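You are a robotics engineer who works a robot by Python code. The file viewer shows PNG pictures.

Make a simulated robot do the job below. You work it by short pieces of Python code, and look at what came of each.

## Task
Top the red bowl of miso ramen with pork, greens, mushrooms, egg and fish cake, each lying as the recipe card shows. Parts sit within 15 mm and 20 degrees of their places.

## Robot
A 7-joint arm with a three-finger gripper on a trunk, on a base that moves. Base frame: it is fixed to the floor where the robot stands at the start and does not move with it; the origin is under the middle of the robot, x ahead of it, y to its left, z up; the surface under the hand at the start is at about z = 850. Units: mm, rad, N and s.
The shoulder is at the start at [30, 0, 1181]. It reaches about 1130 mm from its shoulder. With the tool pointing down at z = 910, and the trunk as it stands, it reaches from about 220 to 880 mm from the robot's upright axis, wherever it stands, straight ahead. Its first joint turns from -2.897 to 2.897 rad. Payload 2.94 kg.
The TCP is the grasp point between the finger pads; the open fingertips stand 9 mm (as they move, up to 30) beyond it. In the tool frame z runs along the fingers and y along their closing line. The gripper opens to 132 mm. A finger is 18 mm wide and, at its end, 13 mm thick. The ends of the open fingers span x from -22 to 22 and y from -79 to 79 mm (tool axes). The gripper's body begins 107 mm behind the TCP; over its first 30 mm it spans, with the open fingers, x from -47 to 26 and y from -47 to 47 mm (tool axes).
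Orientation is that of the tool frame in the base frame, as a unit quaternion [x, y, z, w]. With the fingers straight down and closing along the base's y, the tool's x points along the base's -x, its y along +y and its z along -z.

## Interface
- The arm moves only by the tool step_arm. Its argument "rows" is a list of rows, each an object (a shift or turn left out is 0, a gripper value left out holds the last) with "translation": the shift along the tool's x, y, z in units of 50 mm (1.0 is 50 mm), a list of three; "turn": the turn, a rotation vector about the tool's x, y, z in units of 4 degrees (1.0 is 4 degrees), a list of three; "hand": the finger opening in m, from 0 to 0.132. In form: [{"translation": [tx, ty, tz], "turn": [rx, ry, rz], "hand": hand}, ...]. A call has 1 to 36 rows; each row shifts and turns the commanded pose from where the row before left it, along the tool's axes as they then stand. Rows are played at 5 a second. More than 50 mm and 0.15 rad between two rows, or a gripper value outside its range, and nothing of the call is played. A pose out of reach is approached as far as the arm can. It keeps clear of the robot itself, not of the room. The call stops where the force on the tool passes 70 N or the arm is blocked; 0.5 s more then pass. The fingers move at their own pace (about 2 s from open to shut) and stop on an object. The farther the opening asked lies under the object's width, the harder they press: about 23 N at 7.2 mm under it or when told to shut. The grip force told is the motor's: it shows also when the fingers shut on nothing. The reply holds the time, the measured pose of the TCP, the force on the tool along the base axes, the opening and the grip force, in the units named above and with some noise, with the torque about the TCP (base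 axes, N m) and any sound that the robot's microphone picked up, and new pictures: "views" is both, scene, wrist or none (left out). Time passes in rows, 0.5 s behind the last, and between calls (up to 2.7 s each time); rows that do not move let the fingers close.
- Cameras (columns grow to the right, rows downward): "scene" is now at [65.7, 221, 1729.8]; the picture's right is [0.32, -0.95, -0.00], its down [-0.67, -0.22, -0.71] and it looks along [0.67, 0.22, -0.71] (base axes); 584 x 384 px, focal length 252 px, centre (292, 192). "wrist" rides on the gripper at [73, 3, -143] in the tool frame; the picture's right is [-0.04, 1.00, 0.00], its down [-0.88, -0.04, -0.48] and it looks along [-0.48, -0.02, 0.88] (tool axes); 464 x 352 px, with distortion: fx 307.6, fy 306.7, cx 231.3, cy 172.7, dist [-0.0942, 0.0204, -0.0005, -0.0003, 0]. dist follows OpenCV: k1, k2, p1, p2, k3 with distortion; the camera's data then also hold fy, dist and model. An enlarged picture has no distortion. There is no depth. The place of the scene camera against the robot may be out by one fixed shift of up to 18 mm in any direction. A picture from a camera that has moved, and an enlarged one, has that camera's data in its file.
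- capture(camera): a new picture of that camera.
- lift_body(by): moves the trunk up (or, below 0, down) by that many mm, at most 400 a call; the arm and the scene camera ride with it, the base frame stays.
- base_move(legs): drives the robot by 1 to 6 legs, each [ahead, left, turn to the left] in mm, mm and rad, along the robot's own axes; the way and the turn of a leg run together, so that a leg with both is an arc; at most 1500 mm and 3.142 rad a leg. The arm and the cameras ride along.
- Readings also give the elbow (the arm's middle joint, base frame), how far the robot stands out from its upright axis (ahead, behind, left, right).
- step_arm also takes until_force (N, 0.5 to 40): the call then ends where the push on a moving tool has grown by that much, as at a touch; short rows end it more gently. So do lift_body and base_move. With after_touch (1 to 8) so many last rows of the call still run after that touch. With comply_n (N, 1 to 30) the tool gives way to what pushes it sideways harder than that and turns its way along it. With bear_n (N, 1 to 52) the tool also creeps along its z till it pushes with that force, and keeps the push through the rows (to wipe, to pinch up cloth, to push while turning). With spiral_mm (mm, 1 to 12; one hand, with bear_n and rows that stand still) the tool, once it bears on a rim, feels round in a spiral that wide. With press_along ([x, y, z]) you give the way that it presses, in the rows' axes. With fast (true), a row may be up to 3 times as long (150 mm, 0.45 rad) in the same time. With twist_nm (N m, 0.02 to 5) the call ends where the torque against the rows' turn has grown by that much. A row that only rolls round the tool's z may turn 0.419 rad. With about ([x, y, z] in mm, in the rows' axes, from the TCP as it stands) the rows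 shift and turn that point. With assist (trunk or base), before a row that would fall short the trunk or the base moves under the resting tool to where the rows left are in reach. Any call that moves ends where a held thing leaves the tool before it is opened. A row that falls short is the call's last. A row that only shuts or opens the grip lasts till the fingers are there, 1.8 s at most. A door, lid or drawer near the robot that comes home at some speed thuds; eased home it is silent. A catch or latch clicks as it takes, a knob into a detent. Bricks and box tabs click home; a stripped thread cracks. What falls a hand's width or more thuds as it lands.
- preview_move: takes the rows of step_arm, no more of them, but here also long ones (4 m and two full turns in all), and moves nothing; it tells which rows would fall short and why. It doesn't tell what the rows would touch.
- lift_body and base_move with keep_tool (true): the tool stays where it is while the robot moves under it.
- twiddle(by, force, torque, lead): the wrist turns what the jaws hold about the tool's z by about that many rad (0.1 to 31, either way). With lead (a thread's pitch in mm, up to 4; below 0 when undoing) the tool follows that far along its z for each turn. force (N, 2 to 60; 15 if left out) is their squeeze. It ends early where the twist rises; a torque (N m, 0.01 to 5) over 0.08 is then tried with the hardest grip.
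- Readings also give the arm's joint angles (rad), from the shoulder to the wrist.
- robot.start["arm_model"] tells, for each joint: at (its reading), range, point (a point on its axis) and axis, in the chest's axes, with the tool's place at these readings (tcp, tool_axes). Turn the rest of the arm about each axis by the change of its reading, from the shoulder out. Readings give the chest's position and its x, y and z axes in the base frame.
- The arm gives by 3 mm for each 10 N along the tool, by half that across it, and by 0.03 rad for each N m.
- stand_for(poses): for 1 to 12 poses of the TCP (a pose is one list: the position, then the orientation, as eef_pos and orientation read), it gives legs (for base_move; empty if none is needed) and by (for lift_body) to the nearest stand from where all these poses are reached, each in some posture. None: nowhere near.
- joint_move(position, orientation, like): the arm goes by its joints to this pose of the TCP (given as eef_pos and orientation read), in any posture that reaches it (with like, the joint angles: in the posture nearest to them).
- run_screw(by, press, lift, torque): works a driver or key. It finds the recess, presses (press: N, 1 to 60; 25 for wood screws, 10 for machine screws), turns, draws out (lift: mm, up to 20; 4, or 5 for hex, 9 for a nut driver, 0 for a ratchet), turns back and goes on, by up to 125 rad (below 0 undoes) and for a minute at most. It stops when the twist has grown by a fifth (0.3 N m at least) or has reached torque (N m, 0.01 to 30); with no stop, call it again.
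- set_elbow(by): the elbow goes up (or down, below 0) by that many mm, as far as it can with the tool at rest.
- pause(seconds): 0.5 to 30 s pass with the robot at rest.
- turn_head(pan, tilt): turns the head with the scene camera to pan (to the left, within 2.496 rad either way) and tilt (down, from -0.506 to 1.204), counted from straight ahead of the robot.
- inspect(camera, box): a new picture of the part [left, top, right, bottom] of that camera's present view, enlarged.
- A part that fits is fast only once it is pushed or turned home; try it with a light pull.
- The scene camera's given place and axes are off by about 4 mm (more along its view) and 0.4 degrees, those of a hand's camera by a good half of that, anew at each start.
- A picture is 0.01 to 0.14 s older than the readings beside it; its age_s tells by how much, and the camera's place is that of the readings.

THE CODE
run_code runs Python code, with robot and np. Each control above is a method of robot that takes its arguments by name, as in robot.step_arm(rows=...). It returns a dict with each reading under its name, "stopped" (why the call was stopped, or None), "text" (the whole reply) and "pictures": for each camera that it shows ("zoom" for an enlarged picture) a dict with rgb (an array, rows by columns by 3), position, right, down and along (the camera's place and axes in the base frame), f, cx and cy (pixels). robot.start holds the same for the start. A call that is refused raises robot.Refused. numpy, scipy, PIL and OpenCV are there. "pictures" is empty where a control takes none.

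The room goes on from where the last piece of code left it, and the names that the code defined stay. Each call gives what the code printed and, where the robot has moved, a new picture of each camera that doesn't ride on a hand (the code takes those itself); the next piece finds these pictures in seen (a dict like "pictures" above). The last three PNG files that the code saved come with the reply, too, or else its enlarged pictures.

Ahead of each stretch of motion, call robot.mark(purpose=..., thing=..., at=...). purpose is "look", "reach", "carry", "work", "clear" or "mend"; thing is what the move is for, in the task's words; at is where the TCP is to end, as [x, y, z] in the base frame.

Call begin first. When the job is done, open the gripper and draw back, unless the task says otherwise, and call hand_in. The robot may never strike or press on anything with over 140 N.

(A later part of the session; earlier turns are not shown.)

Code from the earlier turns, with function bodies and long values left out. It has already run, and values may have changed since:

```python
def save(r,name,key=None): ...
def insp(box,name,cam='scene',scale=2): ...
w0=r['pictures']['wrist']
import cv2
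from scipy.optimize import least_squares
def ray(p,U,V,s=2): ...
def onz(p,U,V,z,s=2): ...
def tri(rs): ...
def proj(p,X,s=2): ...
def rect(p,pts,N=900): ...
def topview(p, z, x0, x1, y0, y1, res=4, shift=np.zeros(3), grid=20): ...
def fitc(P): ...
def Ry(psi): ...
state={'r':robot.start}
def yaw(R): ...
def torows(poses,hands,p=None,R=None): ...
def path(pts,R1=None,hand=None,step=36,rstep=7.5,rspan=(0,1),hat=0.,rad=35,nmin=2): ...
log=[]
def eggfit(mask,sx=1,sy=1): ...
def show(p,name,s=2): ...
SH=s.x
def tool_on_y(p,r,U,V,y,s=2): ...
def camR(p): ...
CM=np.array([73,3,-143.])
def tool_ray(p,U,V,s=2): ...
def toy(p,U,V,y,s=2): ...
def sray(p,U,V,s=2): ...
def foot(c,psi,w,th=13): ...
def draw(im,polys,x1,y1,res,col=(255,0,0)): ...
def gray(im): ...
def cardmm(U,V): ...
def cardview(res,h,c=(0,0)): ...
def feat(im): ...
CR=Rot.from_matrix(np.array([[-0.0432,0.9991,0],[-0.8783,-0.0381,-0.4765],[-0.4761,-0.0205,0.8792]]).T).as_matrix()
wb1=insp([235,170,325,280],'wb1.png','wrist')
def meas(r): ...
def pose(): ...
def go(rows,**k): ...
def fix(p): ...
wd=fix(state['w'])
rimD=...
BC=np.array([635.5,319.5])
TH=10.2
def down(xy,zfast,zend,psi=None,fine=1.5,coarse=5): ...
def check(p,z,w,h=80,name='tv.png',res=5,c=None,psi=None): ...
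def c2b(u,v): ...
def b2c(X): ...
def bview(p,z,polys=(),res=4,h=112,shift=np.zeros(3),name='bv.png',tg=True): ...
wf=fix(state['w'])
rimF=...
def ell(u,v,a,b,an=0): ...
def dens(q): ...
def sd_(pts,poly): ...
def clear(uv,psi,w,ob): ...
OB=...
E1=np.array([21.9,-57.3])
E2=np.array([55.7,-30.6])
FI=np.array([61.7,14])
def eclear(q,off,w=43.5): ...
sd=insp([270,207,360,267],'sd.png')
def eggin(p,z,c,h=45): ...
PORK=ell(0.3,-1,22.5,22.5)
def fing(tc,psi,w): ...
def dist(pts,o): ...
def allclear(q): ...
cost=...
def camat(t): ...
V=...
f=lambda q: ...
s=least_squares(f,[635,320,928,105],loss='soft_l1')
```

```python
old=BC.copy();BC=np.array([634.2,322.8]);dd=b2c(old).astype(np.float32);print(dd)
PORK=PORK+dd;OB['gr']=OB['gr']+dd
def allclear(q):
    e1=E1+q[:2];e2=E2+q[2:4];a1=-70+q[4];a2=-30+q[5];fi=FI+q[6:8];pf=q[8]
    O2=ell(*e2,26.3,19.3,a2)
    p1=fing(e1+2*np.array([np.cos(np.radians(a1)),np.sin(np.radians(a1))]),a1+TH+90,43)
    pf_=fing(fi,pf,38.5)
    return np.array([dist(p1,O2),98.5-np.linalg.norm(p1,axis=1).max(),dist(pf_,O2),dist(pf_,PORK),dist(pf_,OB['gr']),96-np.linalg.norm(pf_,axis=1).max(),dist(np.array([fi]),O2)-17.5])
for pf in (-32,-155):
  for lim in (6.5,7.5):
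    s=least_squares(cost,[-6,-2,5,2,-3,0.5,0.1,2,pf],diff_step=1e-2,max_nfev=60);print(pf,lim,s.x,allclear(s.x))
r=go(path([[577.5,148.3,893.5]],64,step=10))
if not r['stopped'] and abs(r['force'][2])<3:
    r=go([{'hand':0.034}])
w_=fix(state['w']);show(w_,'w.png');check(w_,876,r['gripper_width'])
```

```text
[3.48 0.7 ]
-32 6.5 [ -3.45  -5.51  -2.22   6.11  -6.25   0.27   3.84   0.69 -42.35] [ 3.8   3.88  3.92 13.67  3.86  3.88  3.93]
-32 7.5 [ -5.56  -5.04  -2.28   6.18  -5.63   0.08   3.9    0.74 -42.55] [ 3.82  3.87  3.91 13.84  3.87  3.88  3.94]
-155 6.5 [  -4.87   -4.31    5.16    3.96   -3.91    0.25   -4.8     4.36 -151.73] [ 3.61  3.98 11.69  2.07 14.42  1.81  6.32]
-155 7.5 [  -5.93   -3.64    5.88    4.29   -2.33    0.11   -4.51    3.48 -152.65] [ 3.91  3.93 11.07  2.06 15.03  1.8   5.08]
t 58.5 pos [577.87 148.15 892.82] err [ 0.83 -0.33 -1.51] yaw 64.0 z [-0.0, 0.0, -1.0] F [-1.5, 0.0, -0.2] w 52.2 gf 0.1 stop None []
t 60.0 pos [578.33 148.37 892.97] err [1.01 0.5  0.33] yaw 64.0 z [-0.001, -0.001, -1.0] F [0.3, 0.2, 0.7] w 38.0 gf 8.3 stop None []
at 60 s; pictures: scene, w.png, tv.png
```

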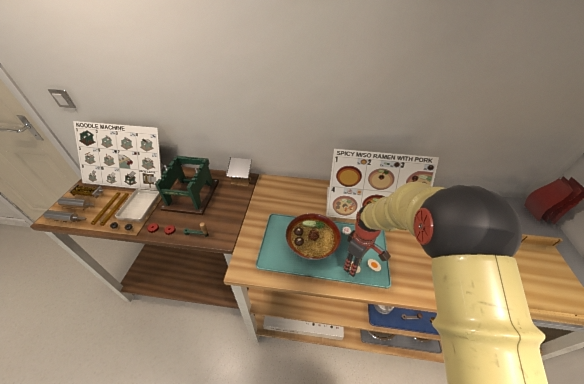

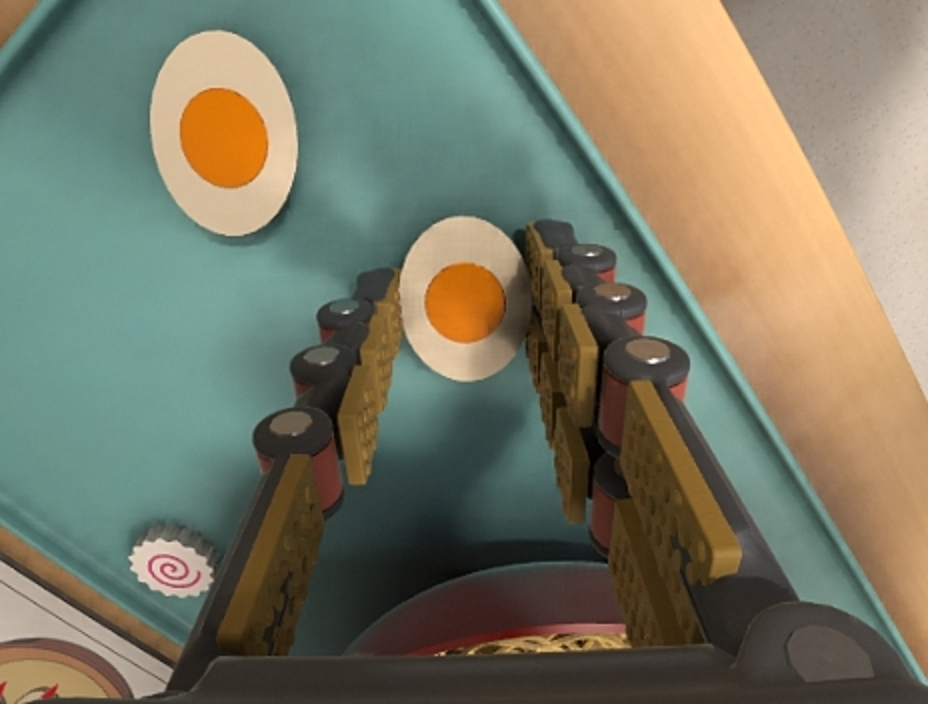

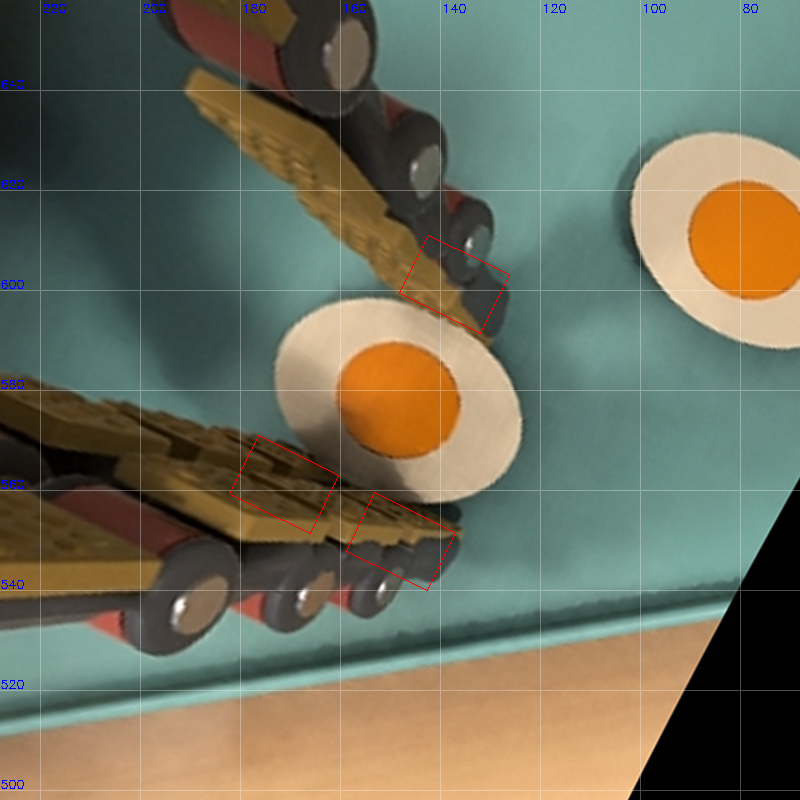

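```python
T=c2b(54.7,-25.3);P,R=pose()
robot.mark(purpose='carry',thing='egg',at=[*T,949])
go(path([[P[0],P[1],1002],[*T,1002],[*T,972]],70.5,rspan=(.25,.92),rad=35,step=32))
w_=fix(state['w']);show(w_,'w.png');bview(w_,917,foot(T,70.5,45))
```

```text
t 62.6 pos [618.21 263.96 972.45] err [-1.73 -1.16  0.99] yaw 70.6 z [0.001, -0.003, -1.0] F [0.3, 0.4, -0.2] w 38.0 gf 8.9 stop None []
at 63 s; pictures: scene, w.png, bv.png
```

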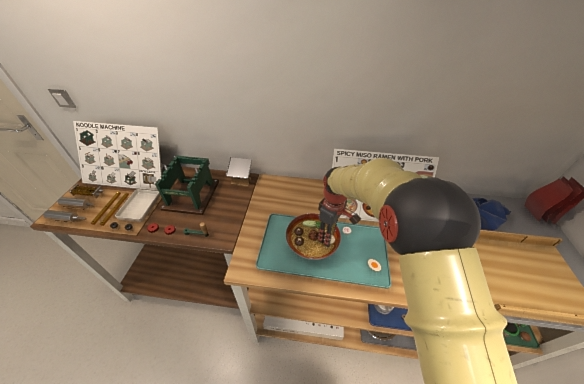

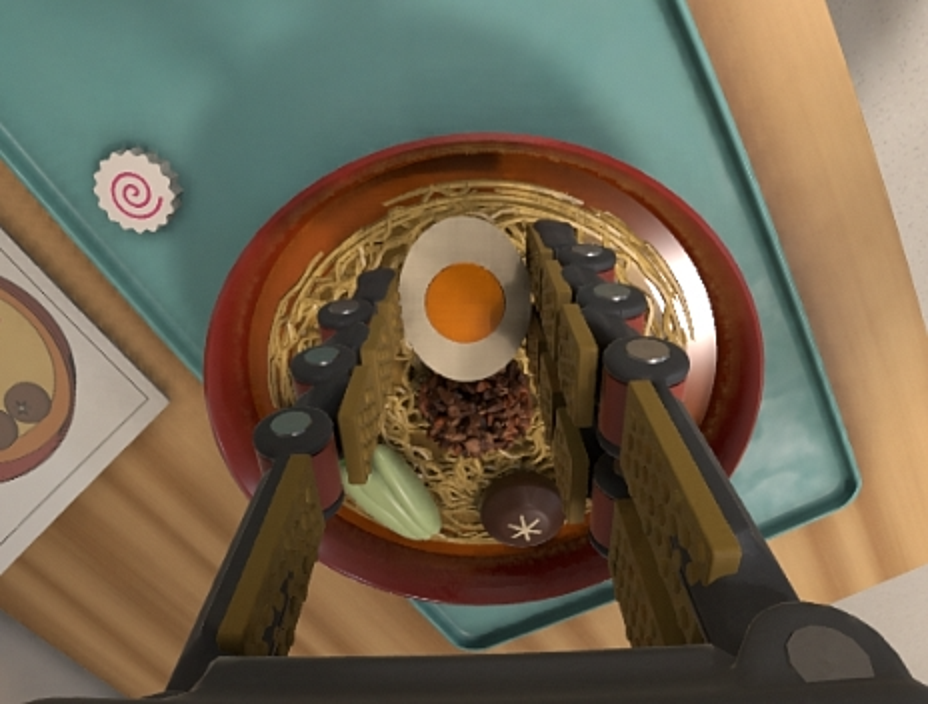

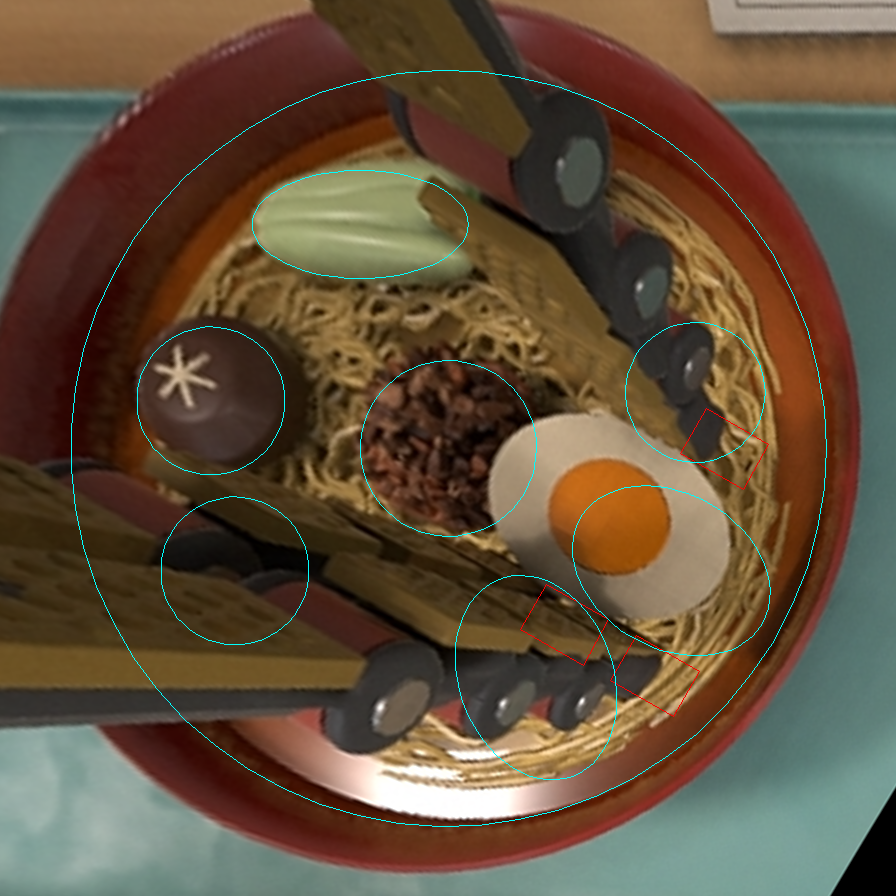

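```python
print(fitc([onz(w_,u,v,930.5) for u,v in [(204,378),(220,290),(270,215),(350,160),(420,138),(485,132),(560,140),(640,172),(710,230),(752,300),(765,365),(752,435),(610,581),(550,599),(480,605),(400,598),(325,565),(222,455)]]))
r=go(down(T,952,940,70.3),until_force=2)
show(state['w'],'w2.png')
P,R=pose();ER=np.array([609.8,76])
if r['stopped'] and P[2]<952:
    robot.mark(purpose='clear',thing='egg',at=[P[0],P[1],1000])
    go([{'hand':0.047}])
    robot.mark(purpose='reach',thing='egg',at=[*ER,896])
    go(path([[P[0],P[1],1002],[*ER,995],[*ER,920]],54.3,hand=52,hat=.25,rspan=(.2,.85),rad=35))
    w_=fix(state['w']);check(w_,876,52)
    sd=insp([270,207,360,267],'sd.png')
```

```text
(array([633.4 , 321.33, 102.53]), np.float64(0.6114687158062784))
t 64.8 pos [618.91 264.95 948.78] err [-0.08  0.47  8.78] yaw 70.1 z [-0.003, 0.001, -1.0] F [-0.2, 0.1, -0.8] w 38.0 gf 8.3 stop stopped in row 9: the force on the tool changed by as much as was asked; the commanded pose now lies on the row's line, as far along as the tool got []
t 65.7 pos [618.98 264.91 948.88] err [ 0.16 -0.1   0.21] yaw 70.1 z [-0.003, 0.0, -1.0] F [-0.7, 0.3, 0.5] w 46.7 gf 0.0 stop None []
t 68.1 pos [609.9   76.49 919.46] err [ 0.23  1.1  -1.2 ] yaw 54.4 z [0.001, -0.001, -1.0] F [-0.4, -0.2, 0.0] w 52.1 gf 0.2 stop None []
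at 68 s; pictures: scene, w2.png, tv.png, sd.png
```

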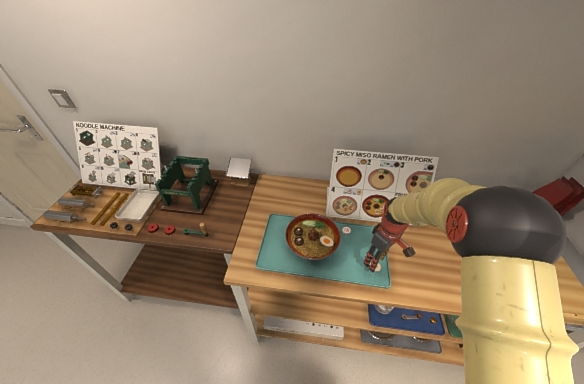

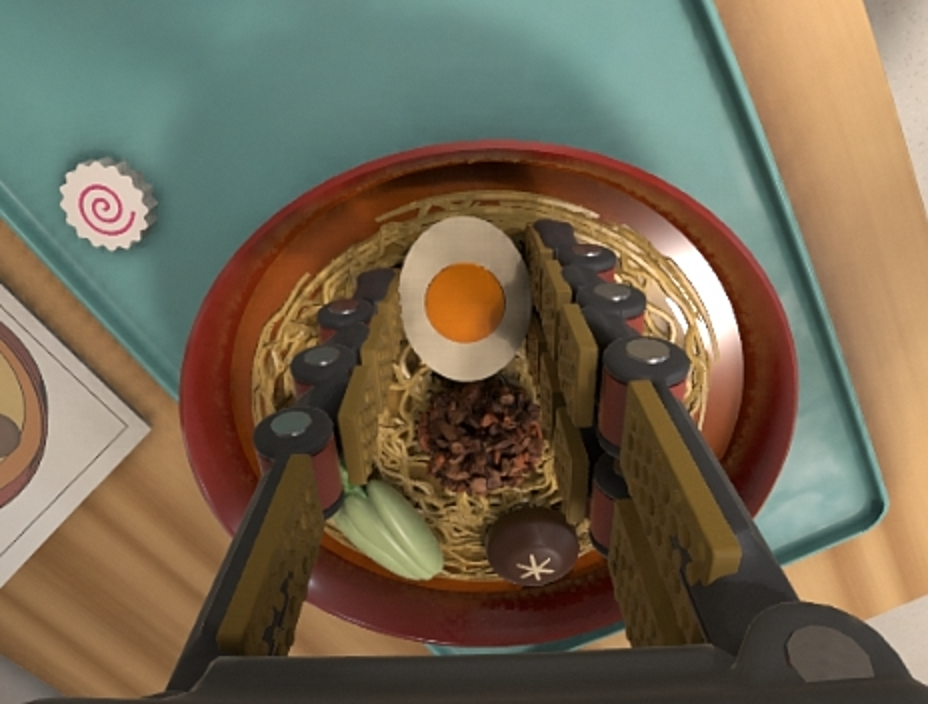

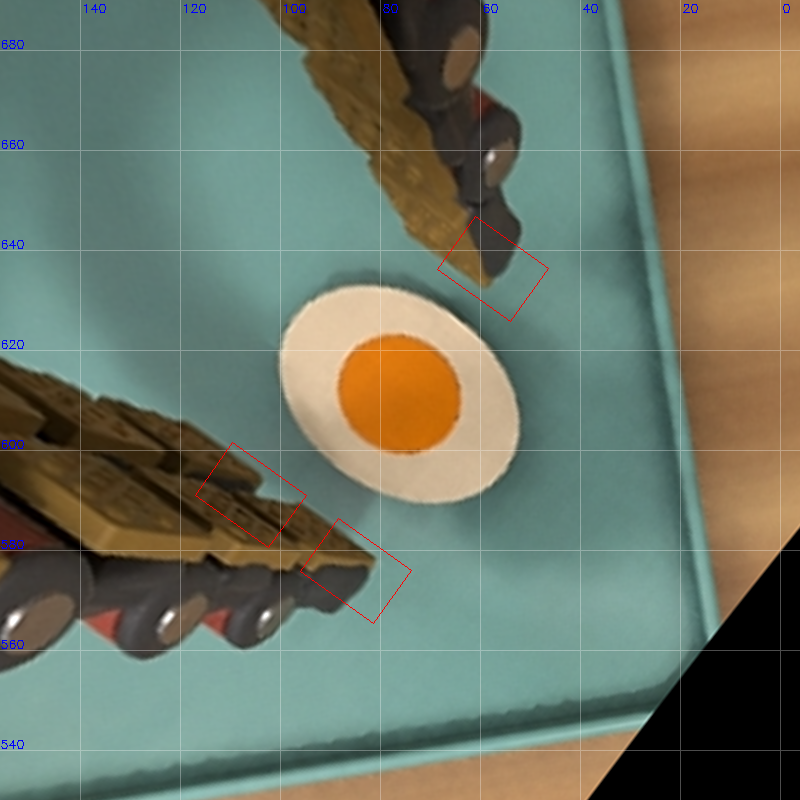

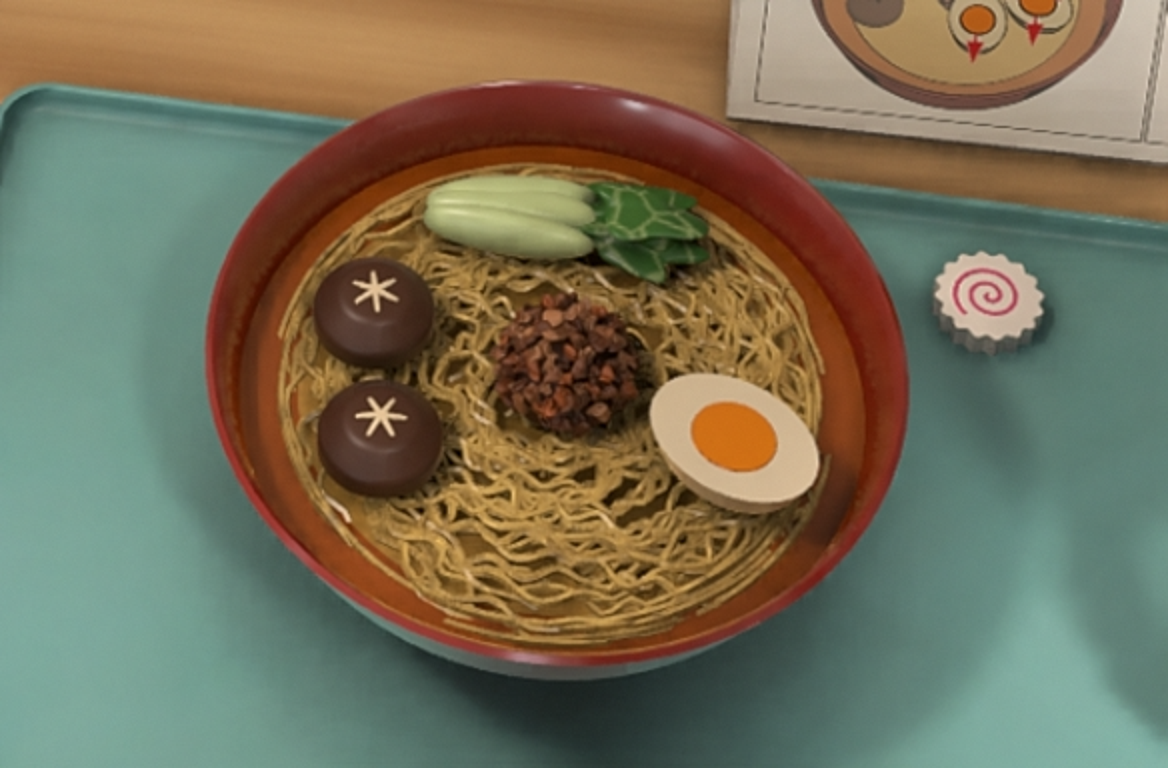

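```python
r=go(path([[610.2,75.3,895.5]],54.4,step=10))
r=go([{'hand':0.034}])
w_=fix(state['w']);check(w_,876,r['gripper_width'])
if 36<r['gripper_width']<40 and r['grasp_force']>5:
    T=c2b(17.5,-62.8);P,R=pose()
    robot.mark(purpose='carry',thing='egg',at=[*T,951])
    go(path([[P[0],P[1],1005],[*T,1005],[*T,978]],26,rspan=(.2,.9),rad=50,step=34))
    w_=fix(state['w']);show(w_,'w.png');bview(w_,931,foot(T,26,44))
```

```text
t 69.3 pos [610.86  75.18 895.99] err [ 1.47 -0.27  1.09] yaw 54.4 z [0.002, -0.001, -1.0] F [0.0, 0.8, 1.2] w 52.1 gf 0.1 stop None []
t 70.7 pos [610.81  74.66 896.15] err [-0.12 -1.14  0.35] yaw 54.4 z [0.001, 0.001, -1.0] F [-0.1, 0.0, -0.6] w 37.8 gf 8.3 stop None []
t 73.6 pos [574.81 294.57 978.37] err [-1.52  0.25  0.82] yaw 26.1 z [0.001, 0.002, -1.0] F [-0.8, 0.6, -0.3] w 37.8 gf 8.8 stop None []
at 74 s; pictures: scene, tv.png, w.png, bv.png
```

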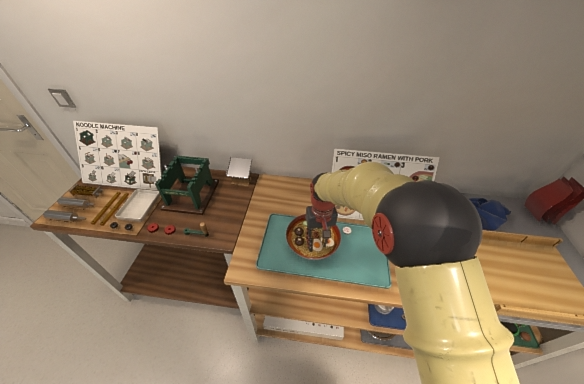

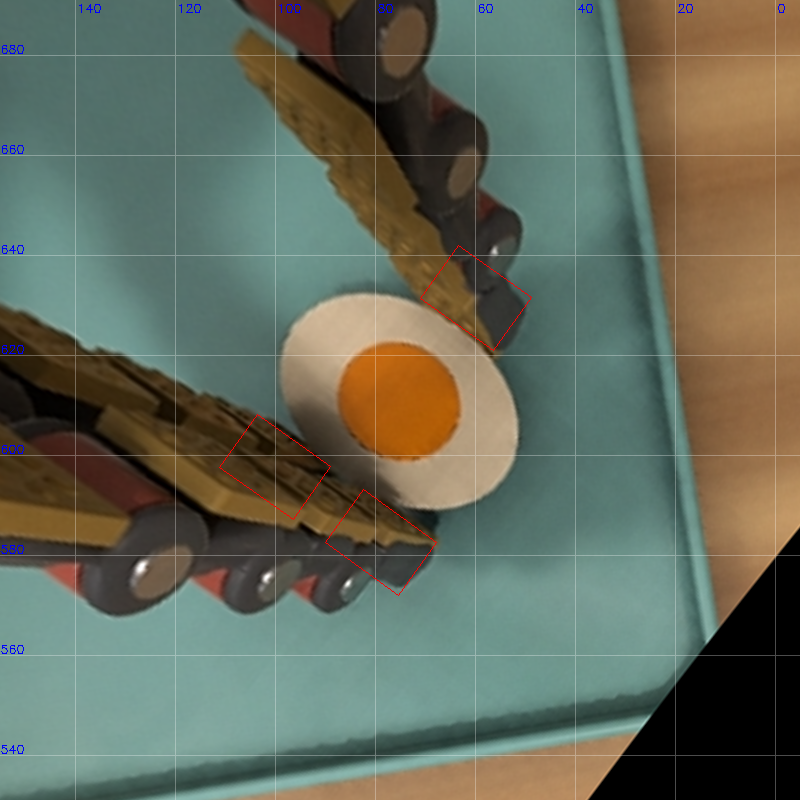

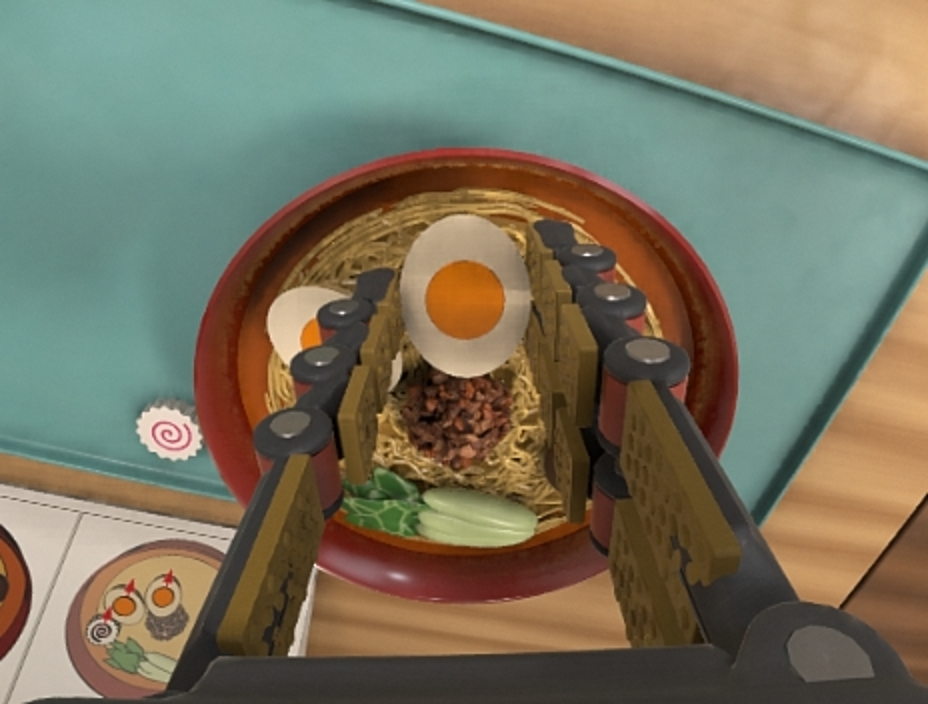

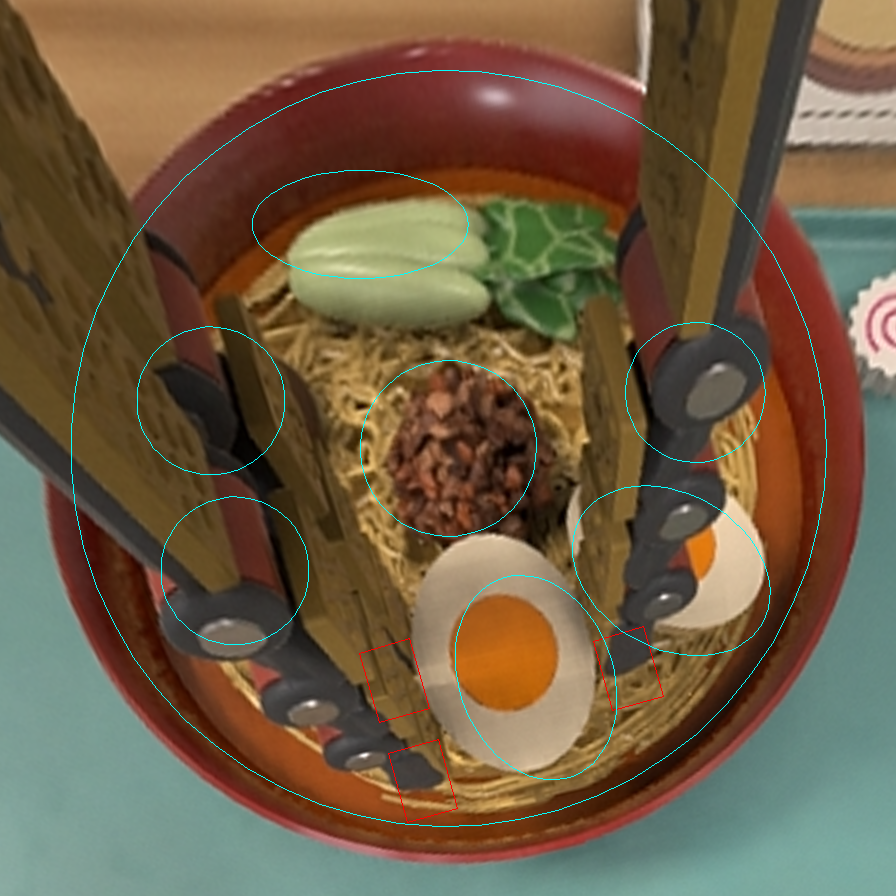

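```python
T=c2b(16.7,-62.0)
r=go(down(T,955,943,25.5),until_force=2)
w_=fix(state['w']);show(w_,'w.png');sd=insp([285,220,345,265],'sd.png')
```

```text
t 75.8 pos [576.93 294.61 952.21] err [ 0.8  -0.77  9.21] yaw 25.8 z [-0.001, 0.002, -1.0] F [-0.3, -0.3, 1.2] w 37.8 gf 9.1 stop stopped in row 9: the force on the tool changed by as much as was asked; the commanded pose now lies on the row's line, as far along as the tool got []
at 76 s; pictures: scene, w.png, sd.png
```

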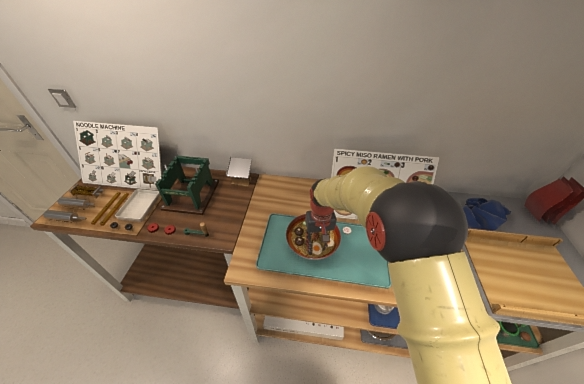

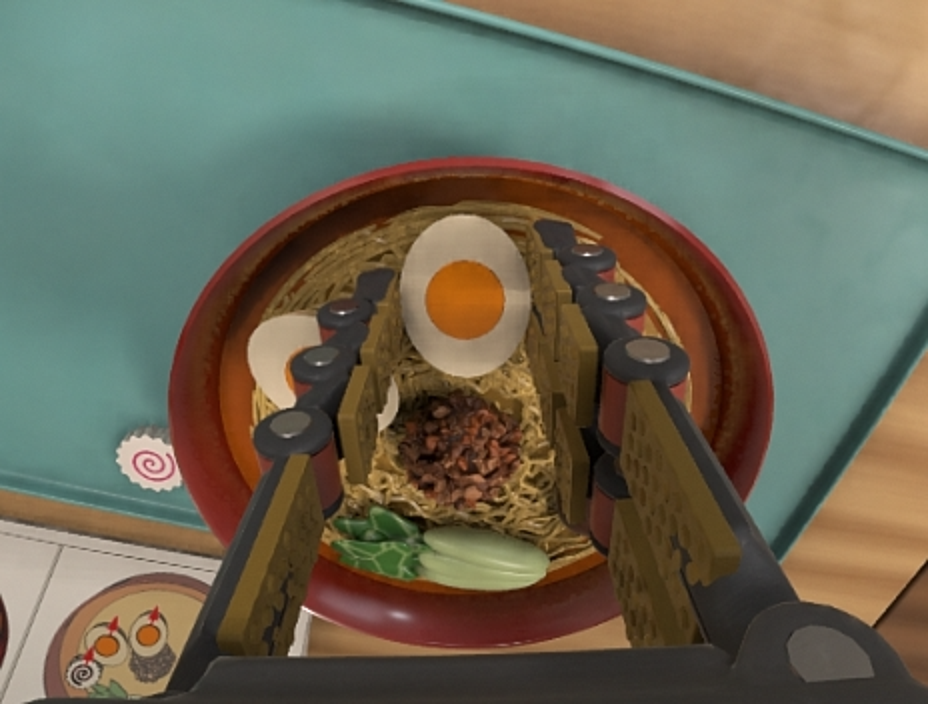

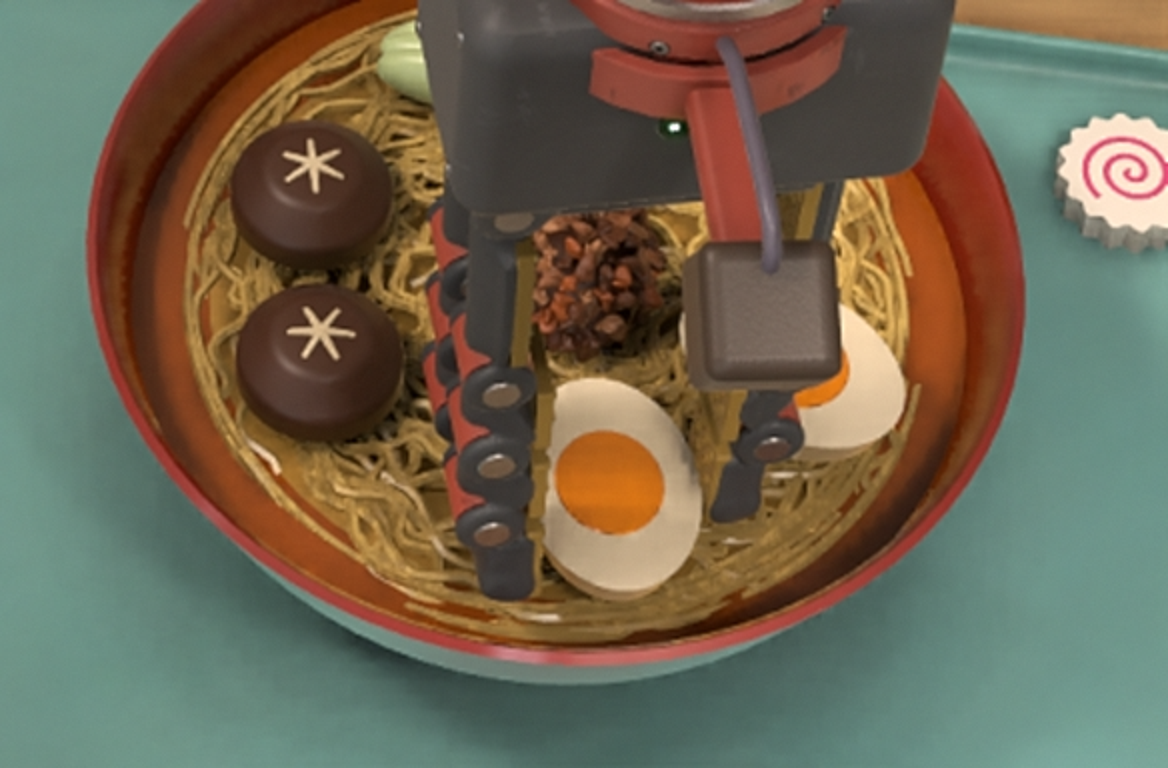

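```python
c_=onz(wb1,452,529,866);e_=onz(wb1,532,546,866);print(c_,np.degrees(np.arctan2(*(e_-c_)[1::-1])))
P,R=pose();FC=np.array([743.5,198])
robot.mark(purpose='clear',thing='egg',at=[P[0],P[1],1000])
go([{'hand':0.0435}])
robot.mark(purpose='reach',thing='fish cake',at=[*FC,889])
go(path([[P[0],P[1],1005],[*FC,1000],[*FC,912]],66,rspan=(.2,.8),rad=32,step=32))
w_=fix(state['w']);check(w_,866,43.5,h=60,res=7)
wz=fix(insp([140,85,320,215],'wz.png','wrist'))
sd=insp([270,207,360,267],'sd.png')
```

```text
[744.02 195.01 866.  ] 146.84929561401012
t 76.6 pos [576.78 294.65 952.26] err [-0.34  0.09  0.1 ] yaw 25.8 z [-0.001, 0.002, -1.0] F [-0.7, -0.1, -0.3] w 43.2 gf 0.1 stop None []
t 79.5 pos [743.44 197.47 912.87] err [-0.13 -1.17  1.94] yaw 65.8 z [0.001, -0.004, -1.0] F [-0.1, -0.3, 0.7] w 42.7 gf 0.0 stop None []
at 79 s; pictures: scene, tv.png, wz.png, sd.png
```

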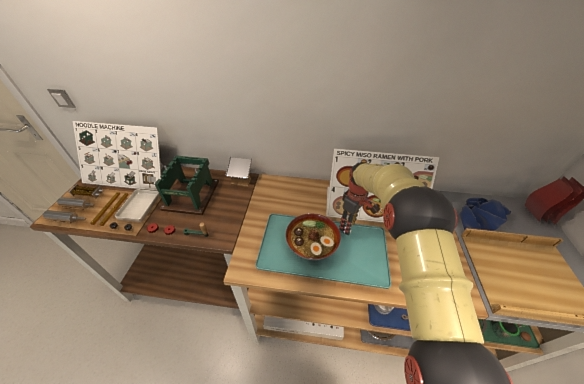

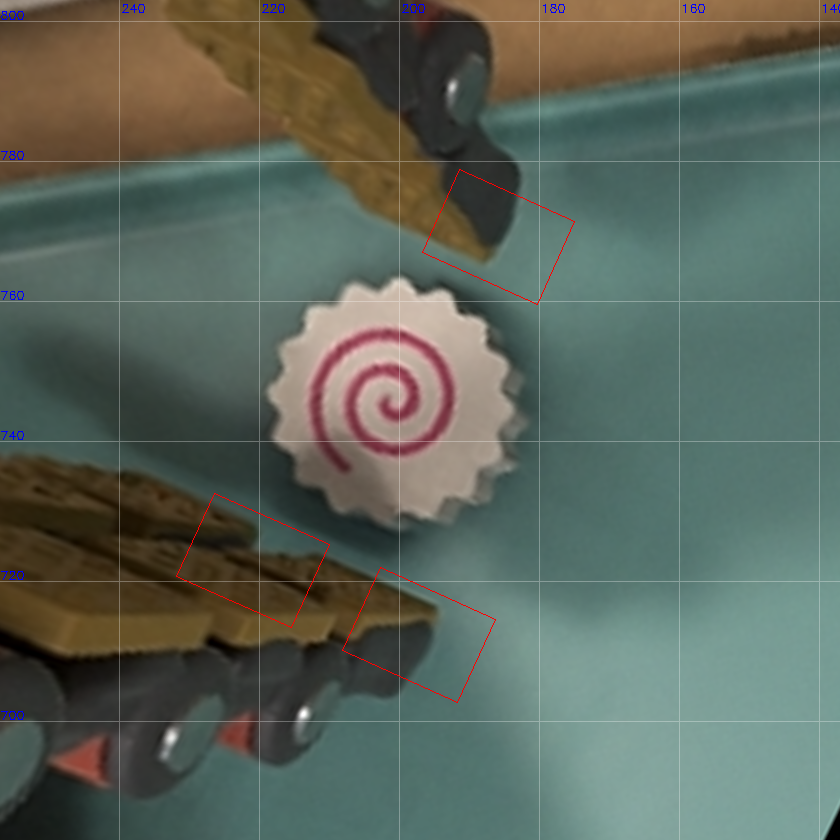

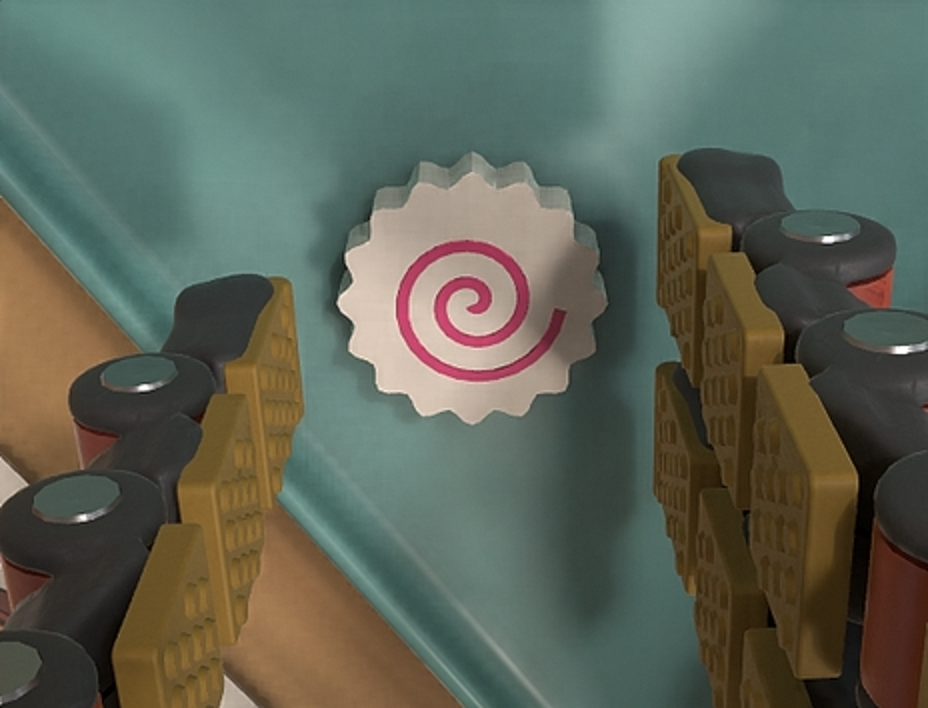

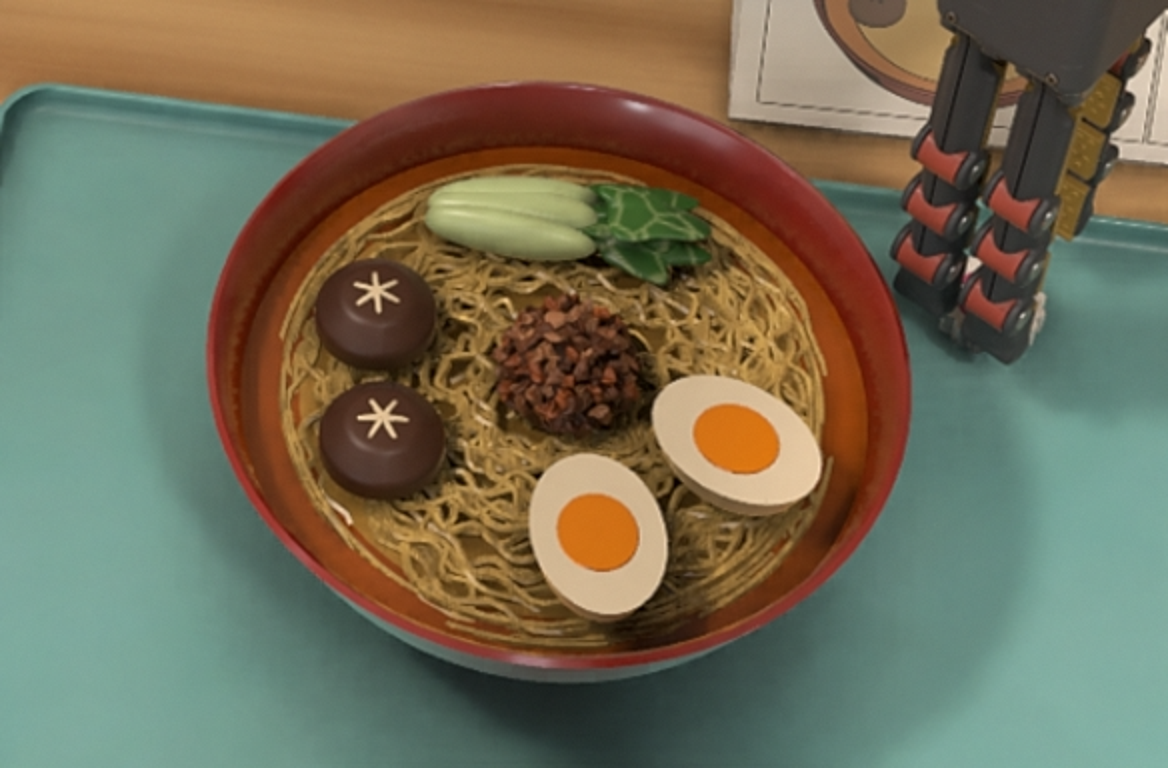

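```python
r=go(path([[743.7,201.3,903],[743.7,201.3,888.3]],59,step=6,rspan=(0,.45),rad=4),until_force=3)
w_=fix(state['w']);check(w_,866,r['gripper_width'],h=60,res=7,name='tv2.png')
if not r['stopped']:
    r=go([{'hand':0.030}])
w_=fix(state['w']);check(w_,866,r['gripper_width'],h=60,res=7)
# scene view tied to the bowl's rim
def rimshift(p):
    g=p['rgb'].astype(int);m=((g[...,0]>g[...,1]*1.7)&(g[...,0]>50)).astype(np.uint8)
    m=cv2.morphologyEx(m,cv2.MORPH_CLOSE,np.ones((3,3)));cs,_=cv2.findContours(m,cv2.RETR_EXTERNAL,cv2.CHAIN_APPROX_NONE)
    c=cv2.convexHull(max(cs,key=lambda c:cv2.contourArea(cv2.convexHull(c))))[:,0]
    q,e=fitc([onz(p,u,v,931,1) for u,v in c]);print('rim',q,e);return np.r_[BC-q[:2],0]
sh=rimshift(sd);bview(sd,922,foot(c2b(65.5,17),-46,39),shift=sh)
```

```text
t 81.2 pos [743.53 201.31 888.26] err [-0.38  0.03 -0.08] yaw 59.1 z [0.002, -0.0, -1.0] F [0.9, -0.1, 0.0] w 42.7 gf 0.0 stop None []
t 82.0 pos [743.92 201.55 888.28] err [0.87 0.51 0.05] yaw 59.1 z [0.003, -0.0, -1.0] F [0.4, -0.4, 0.6] w 33.4 gf 6.8 stop None []
rim [628.84 325.99 104.33] 0.26710386015718696
at 82 s; pictures: scene, tv2.png, tv.png, bv.png
```

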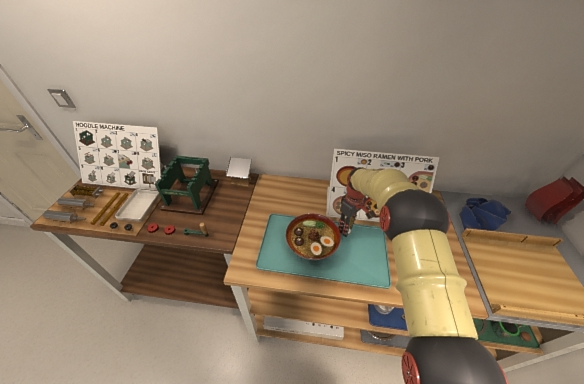

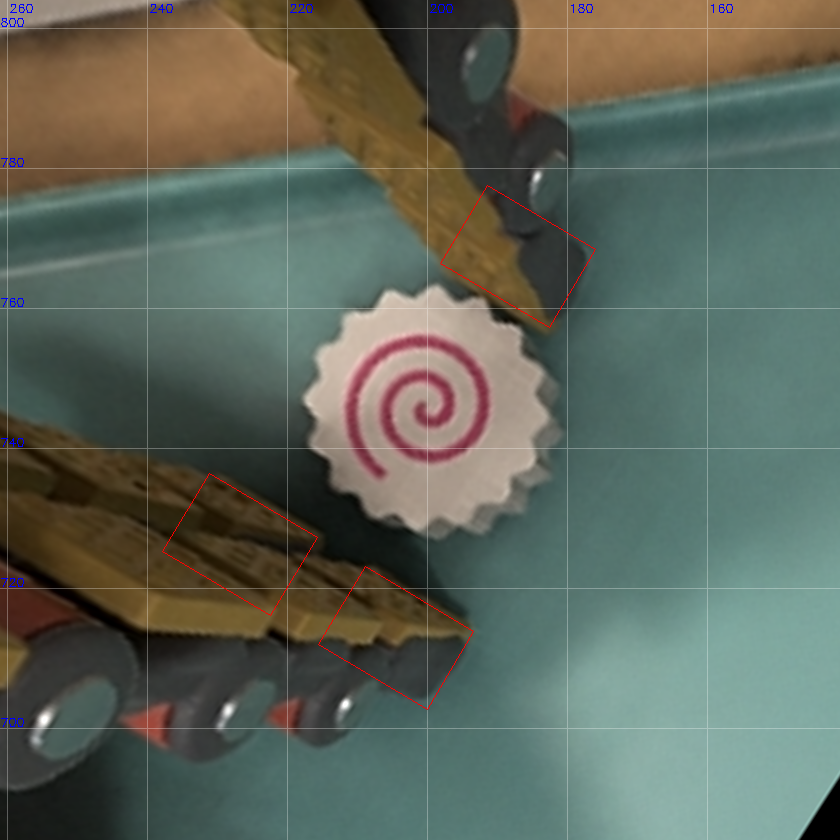

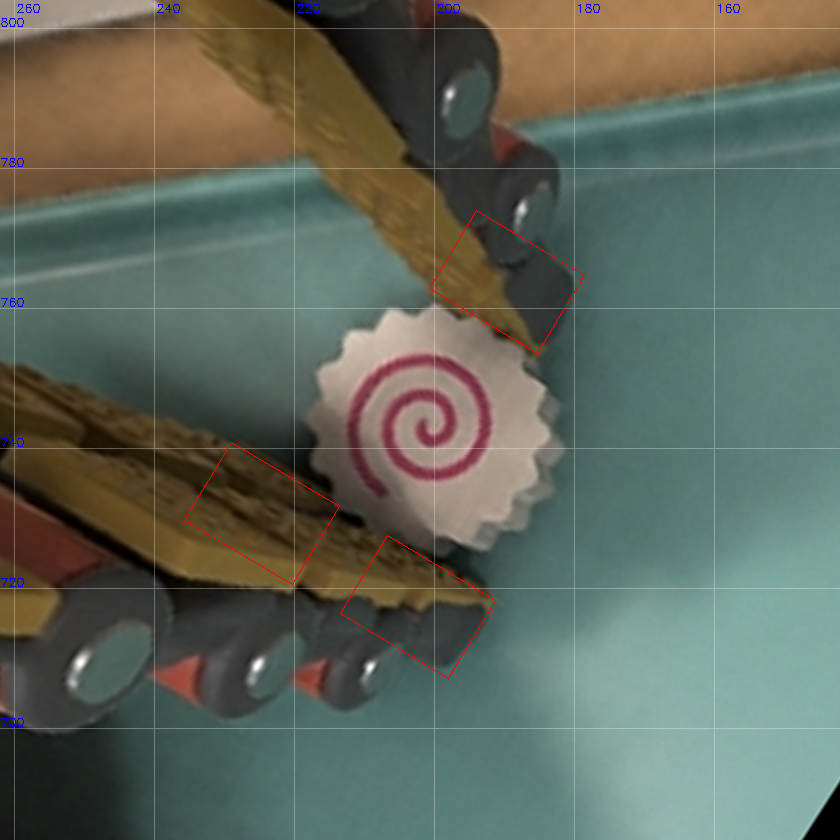

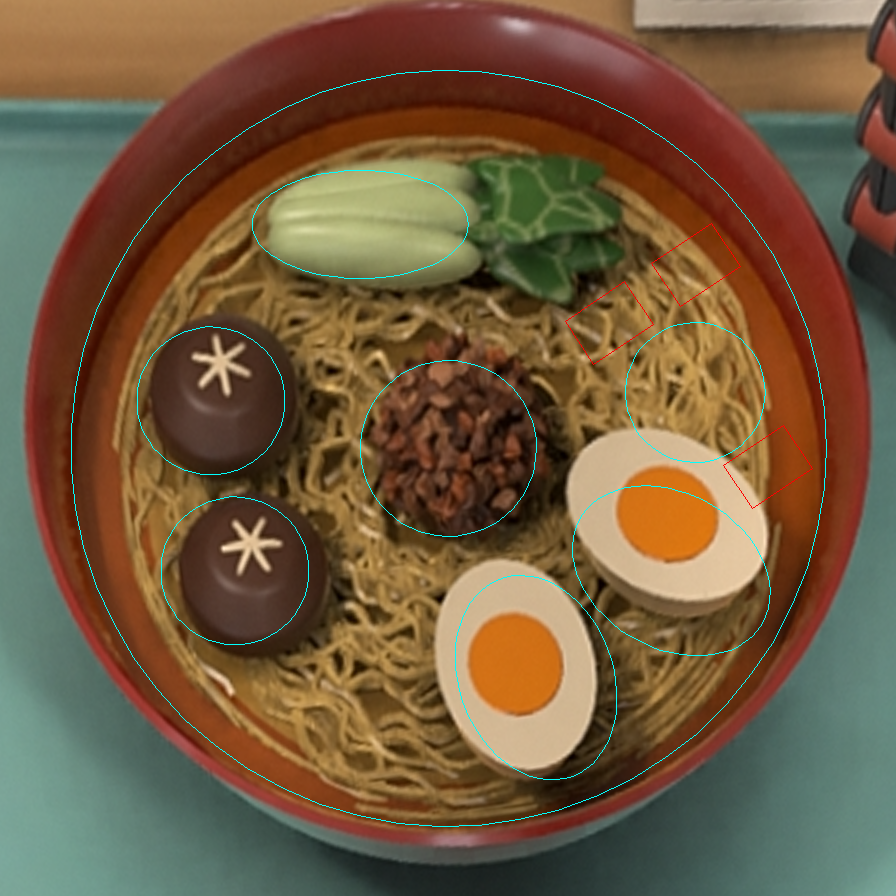

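```python
OBF={'e2':ell(54.7,-24,26.3,19.3,-30),'gr':np.float32([(-45,52),(-8,40),(30,35.5),(44,46),(45,55),(42,72),(0,70)]),'pork':PORK}
for ps in (-42,-46,-50,-54):
    best=max(((min(min(v-(2.5 if k=='wall' else 0) for k,v in clear((u,v_),ps,38.5,OBF).items()),4)-.1*np.hypot(u-61.7,v_-14),u,v_) for u in np.arange(62,69,1.) for v_ in np.arange(13,20,1.)))
    print(ps,best,clear(best[1:],ps,38.5,OBF))
T=c2b(65.5,16);P,R=pose()
robot.mark(purpose='carry',thing='fish cake',at=[*T,944])
go(path([[P[0],P[1],1000],[*T,1000],[*T,974]],-48,rspan=(.3,.95),rstep=8.3,rad=30,step=30))
w_=fix(state['w']);show(w_,'w.png');bview(w_,932,foot(T,-48,38.5));bview(w_,917,foot(T,-48,38.5),name='bv2.png')
```

```text
-42 (np.float64(3.354017937580445), np.float64(65.0), np.float64(17.0)) {'e2': 3.8, 'gr': 4.1, 'pork': 14.5, 'wall': 6.4}
-46 (np.float64(2.635996987958639), np.float64(67.0), np.float64(18.0)) {'e2': 3.8, 'gr': 3.4, 'pork': 18.2, 'wall': 5.8}
-50 (np.float64(1.7537426717277746), np.float64(68.0), np.float64(18.0)) {'e2': 2.5, 'gr': 2.6, 'pork': 20.5, 'wall': 6.3}
-54 (np.float64(-0.20430093870391552), np.float64(68.0), np.float64(19.0)) {'e2': 1.1, 'gr': 0.6, 'pork': 22.6, 'wall': 4.5}
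t 86.1 pos [661.52 260.62 973.84] err [-0.05 -1.21 -0.35] yaw -48.0 z [-0.0, -0.0, -1.0] F [-0.2, -0.6, -0.4] w 33.4 gf 9.0 stop None []
at 86 s; pictures: scene, w.png, bv.png, bv2.png
```

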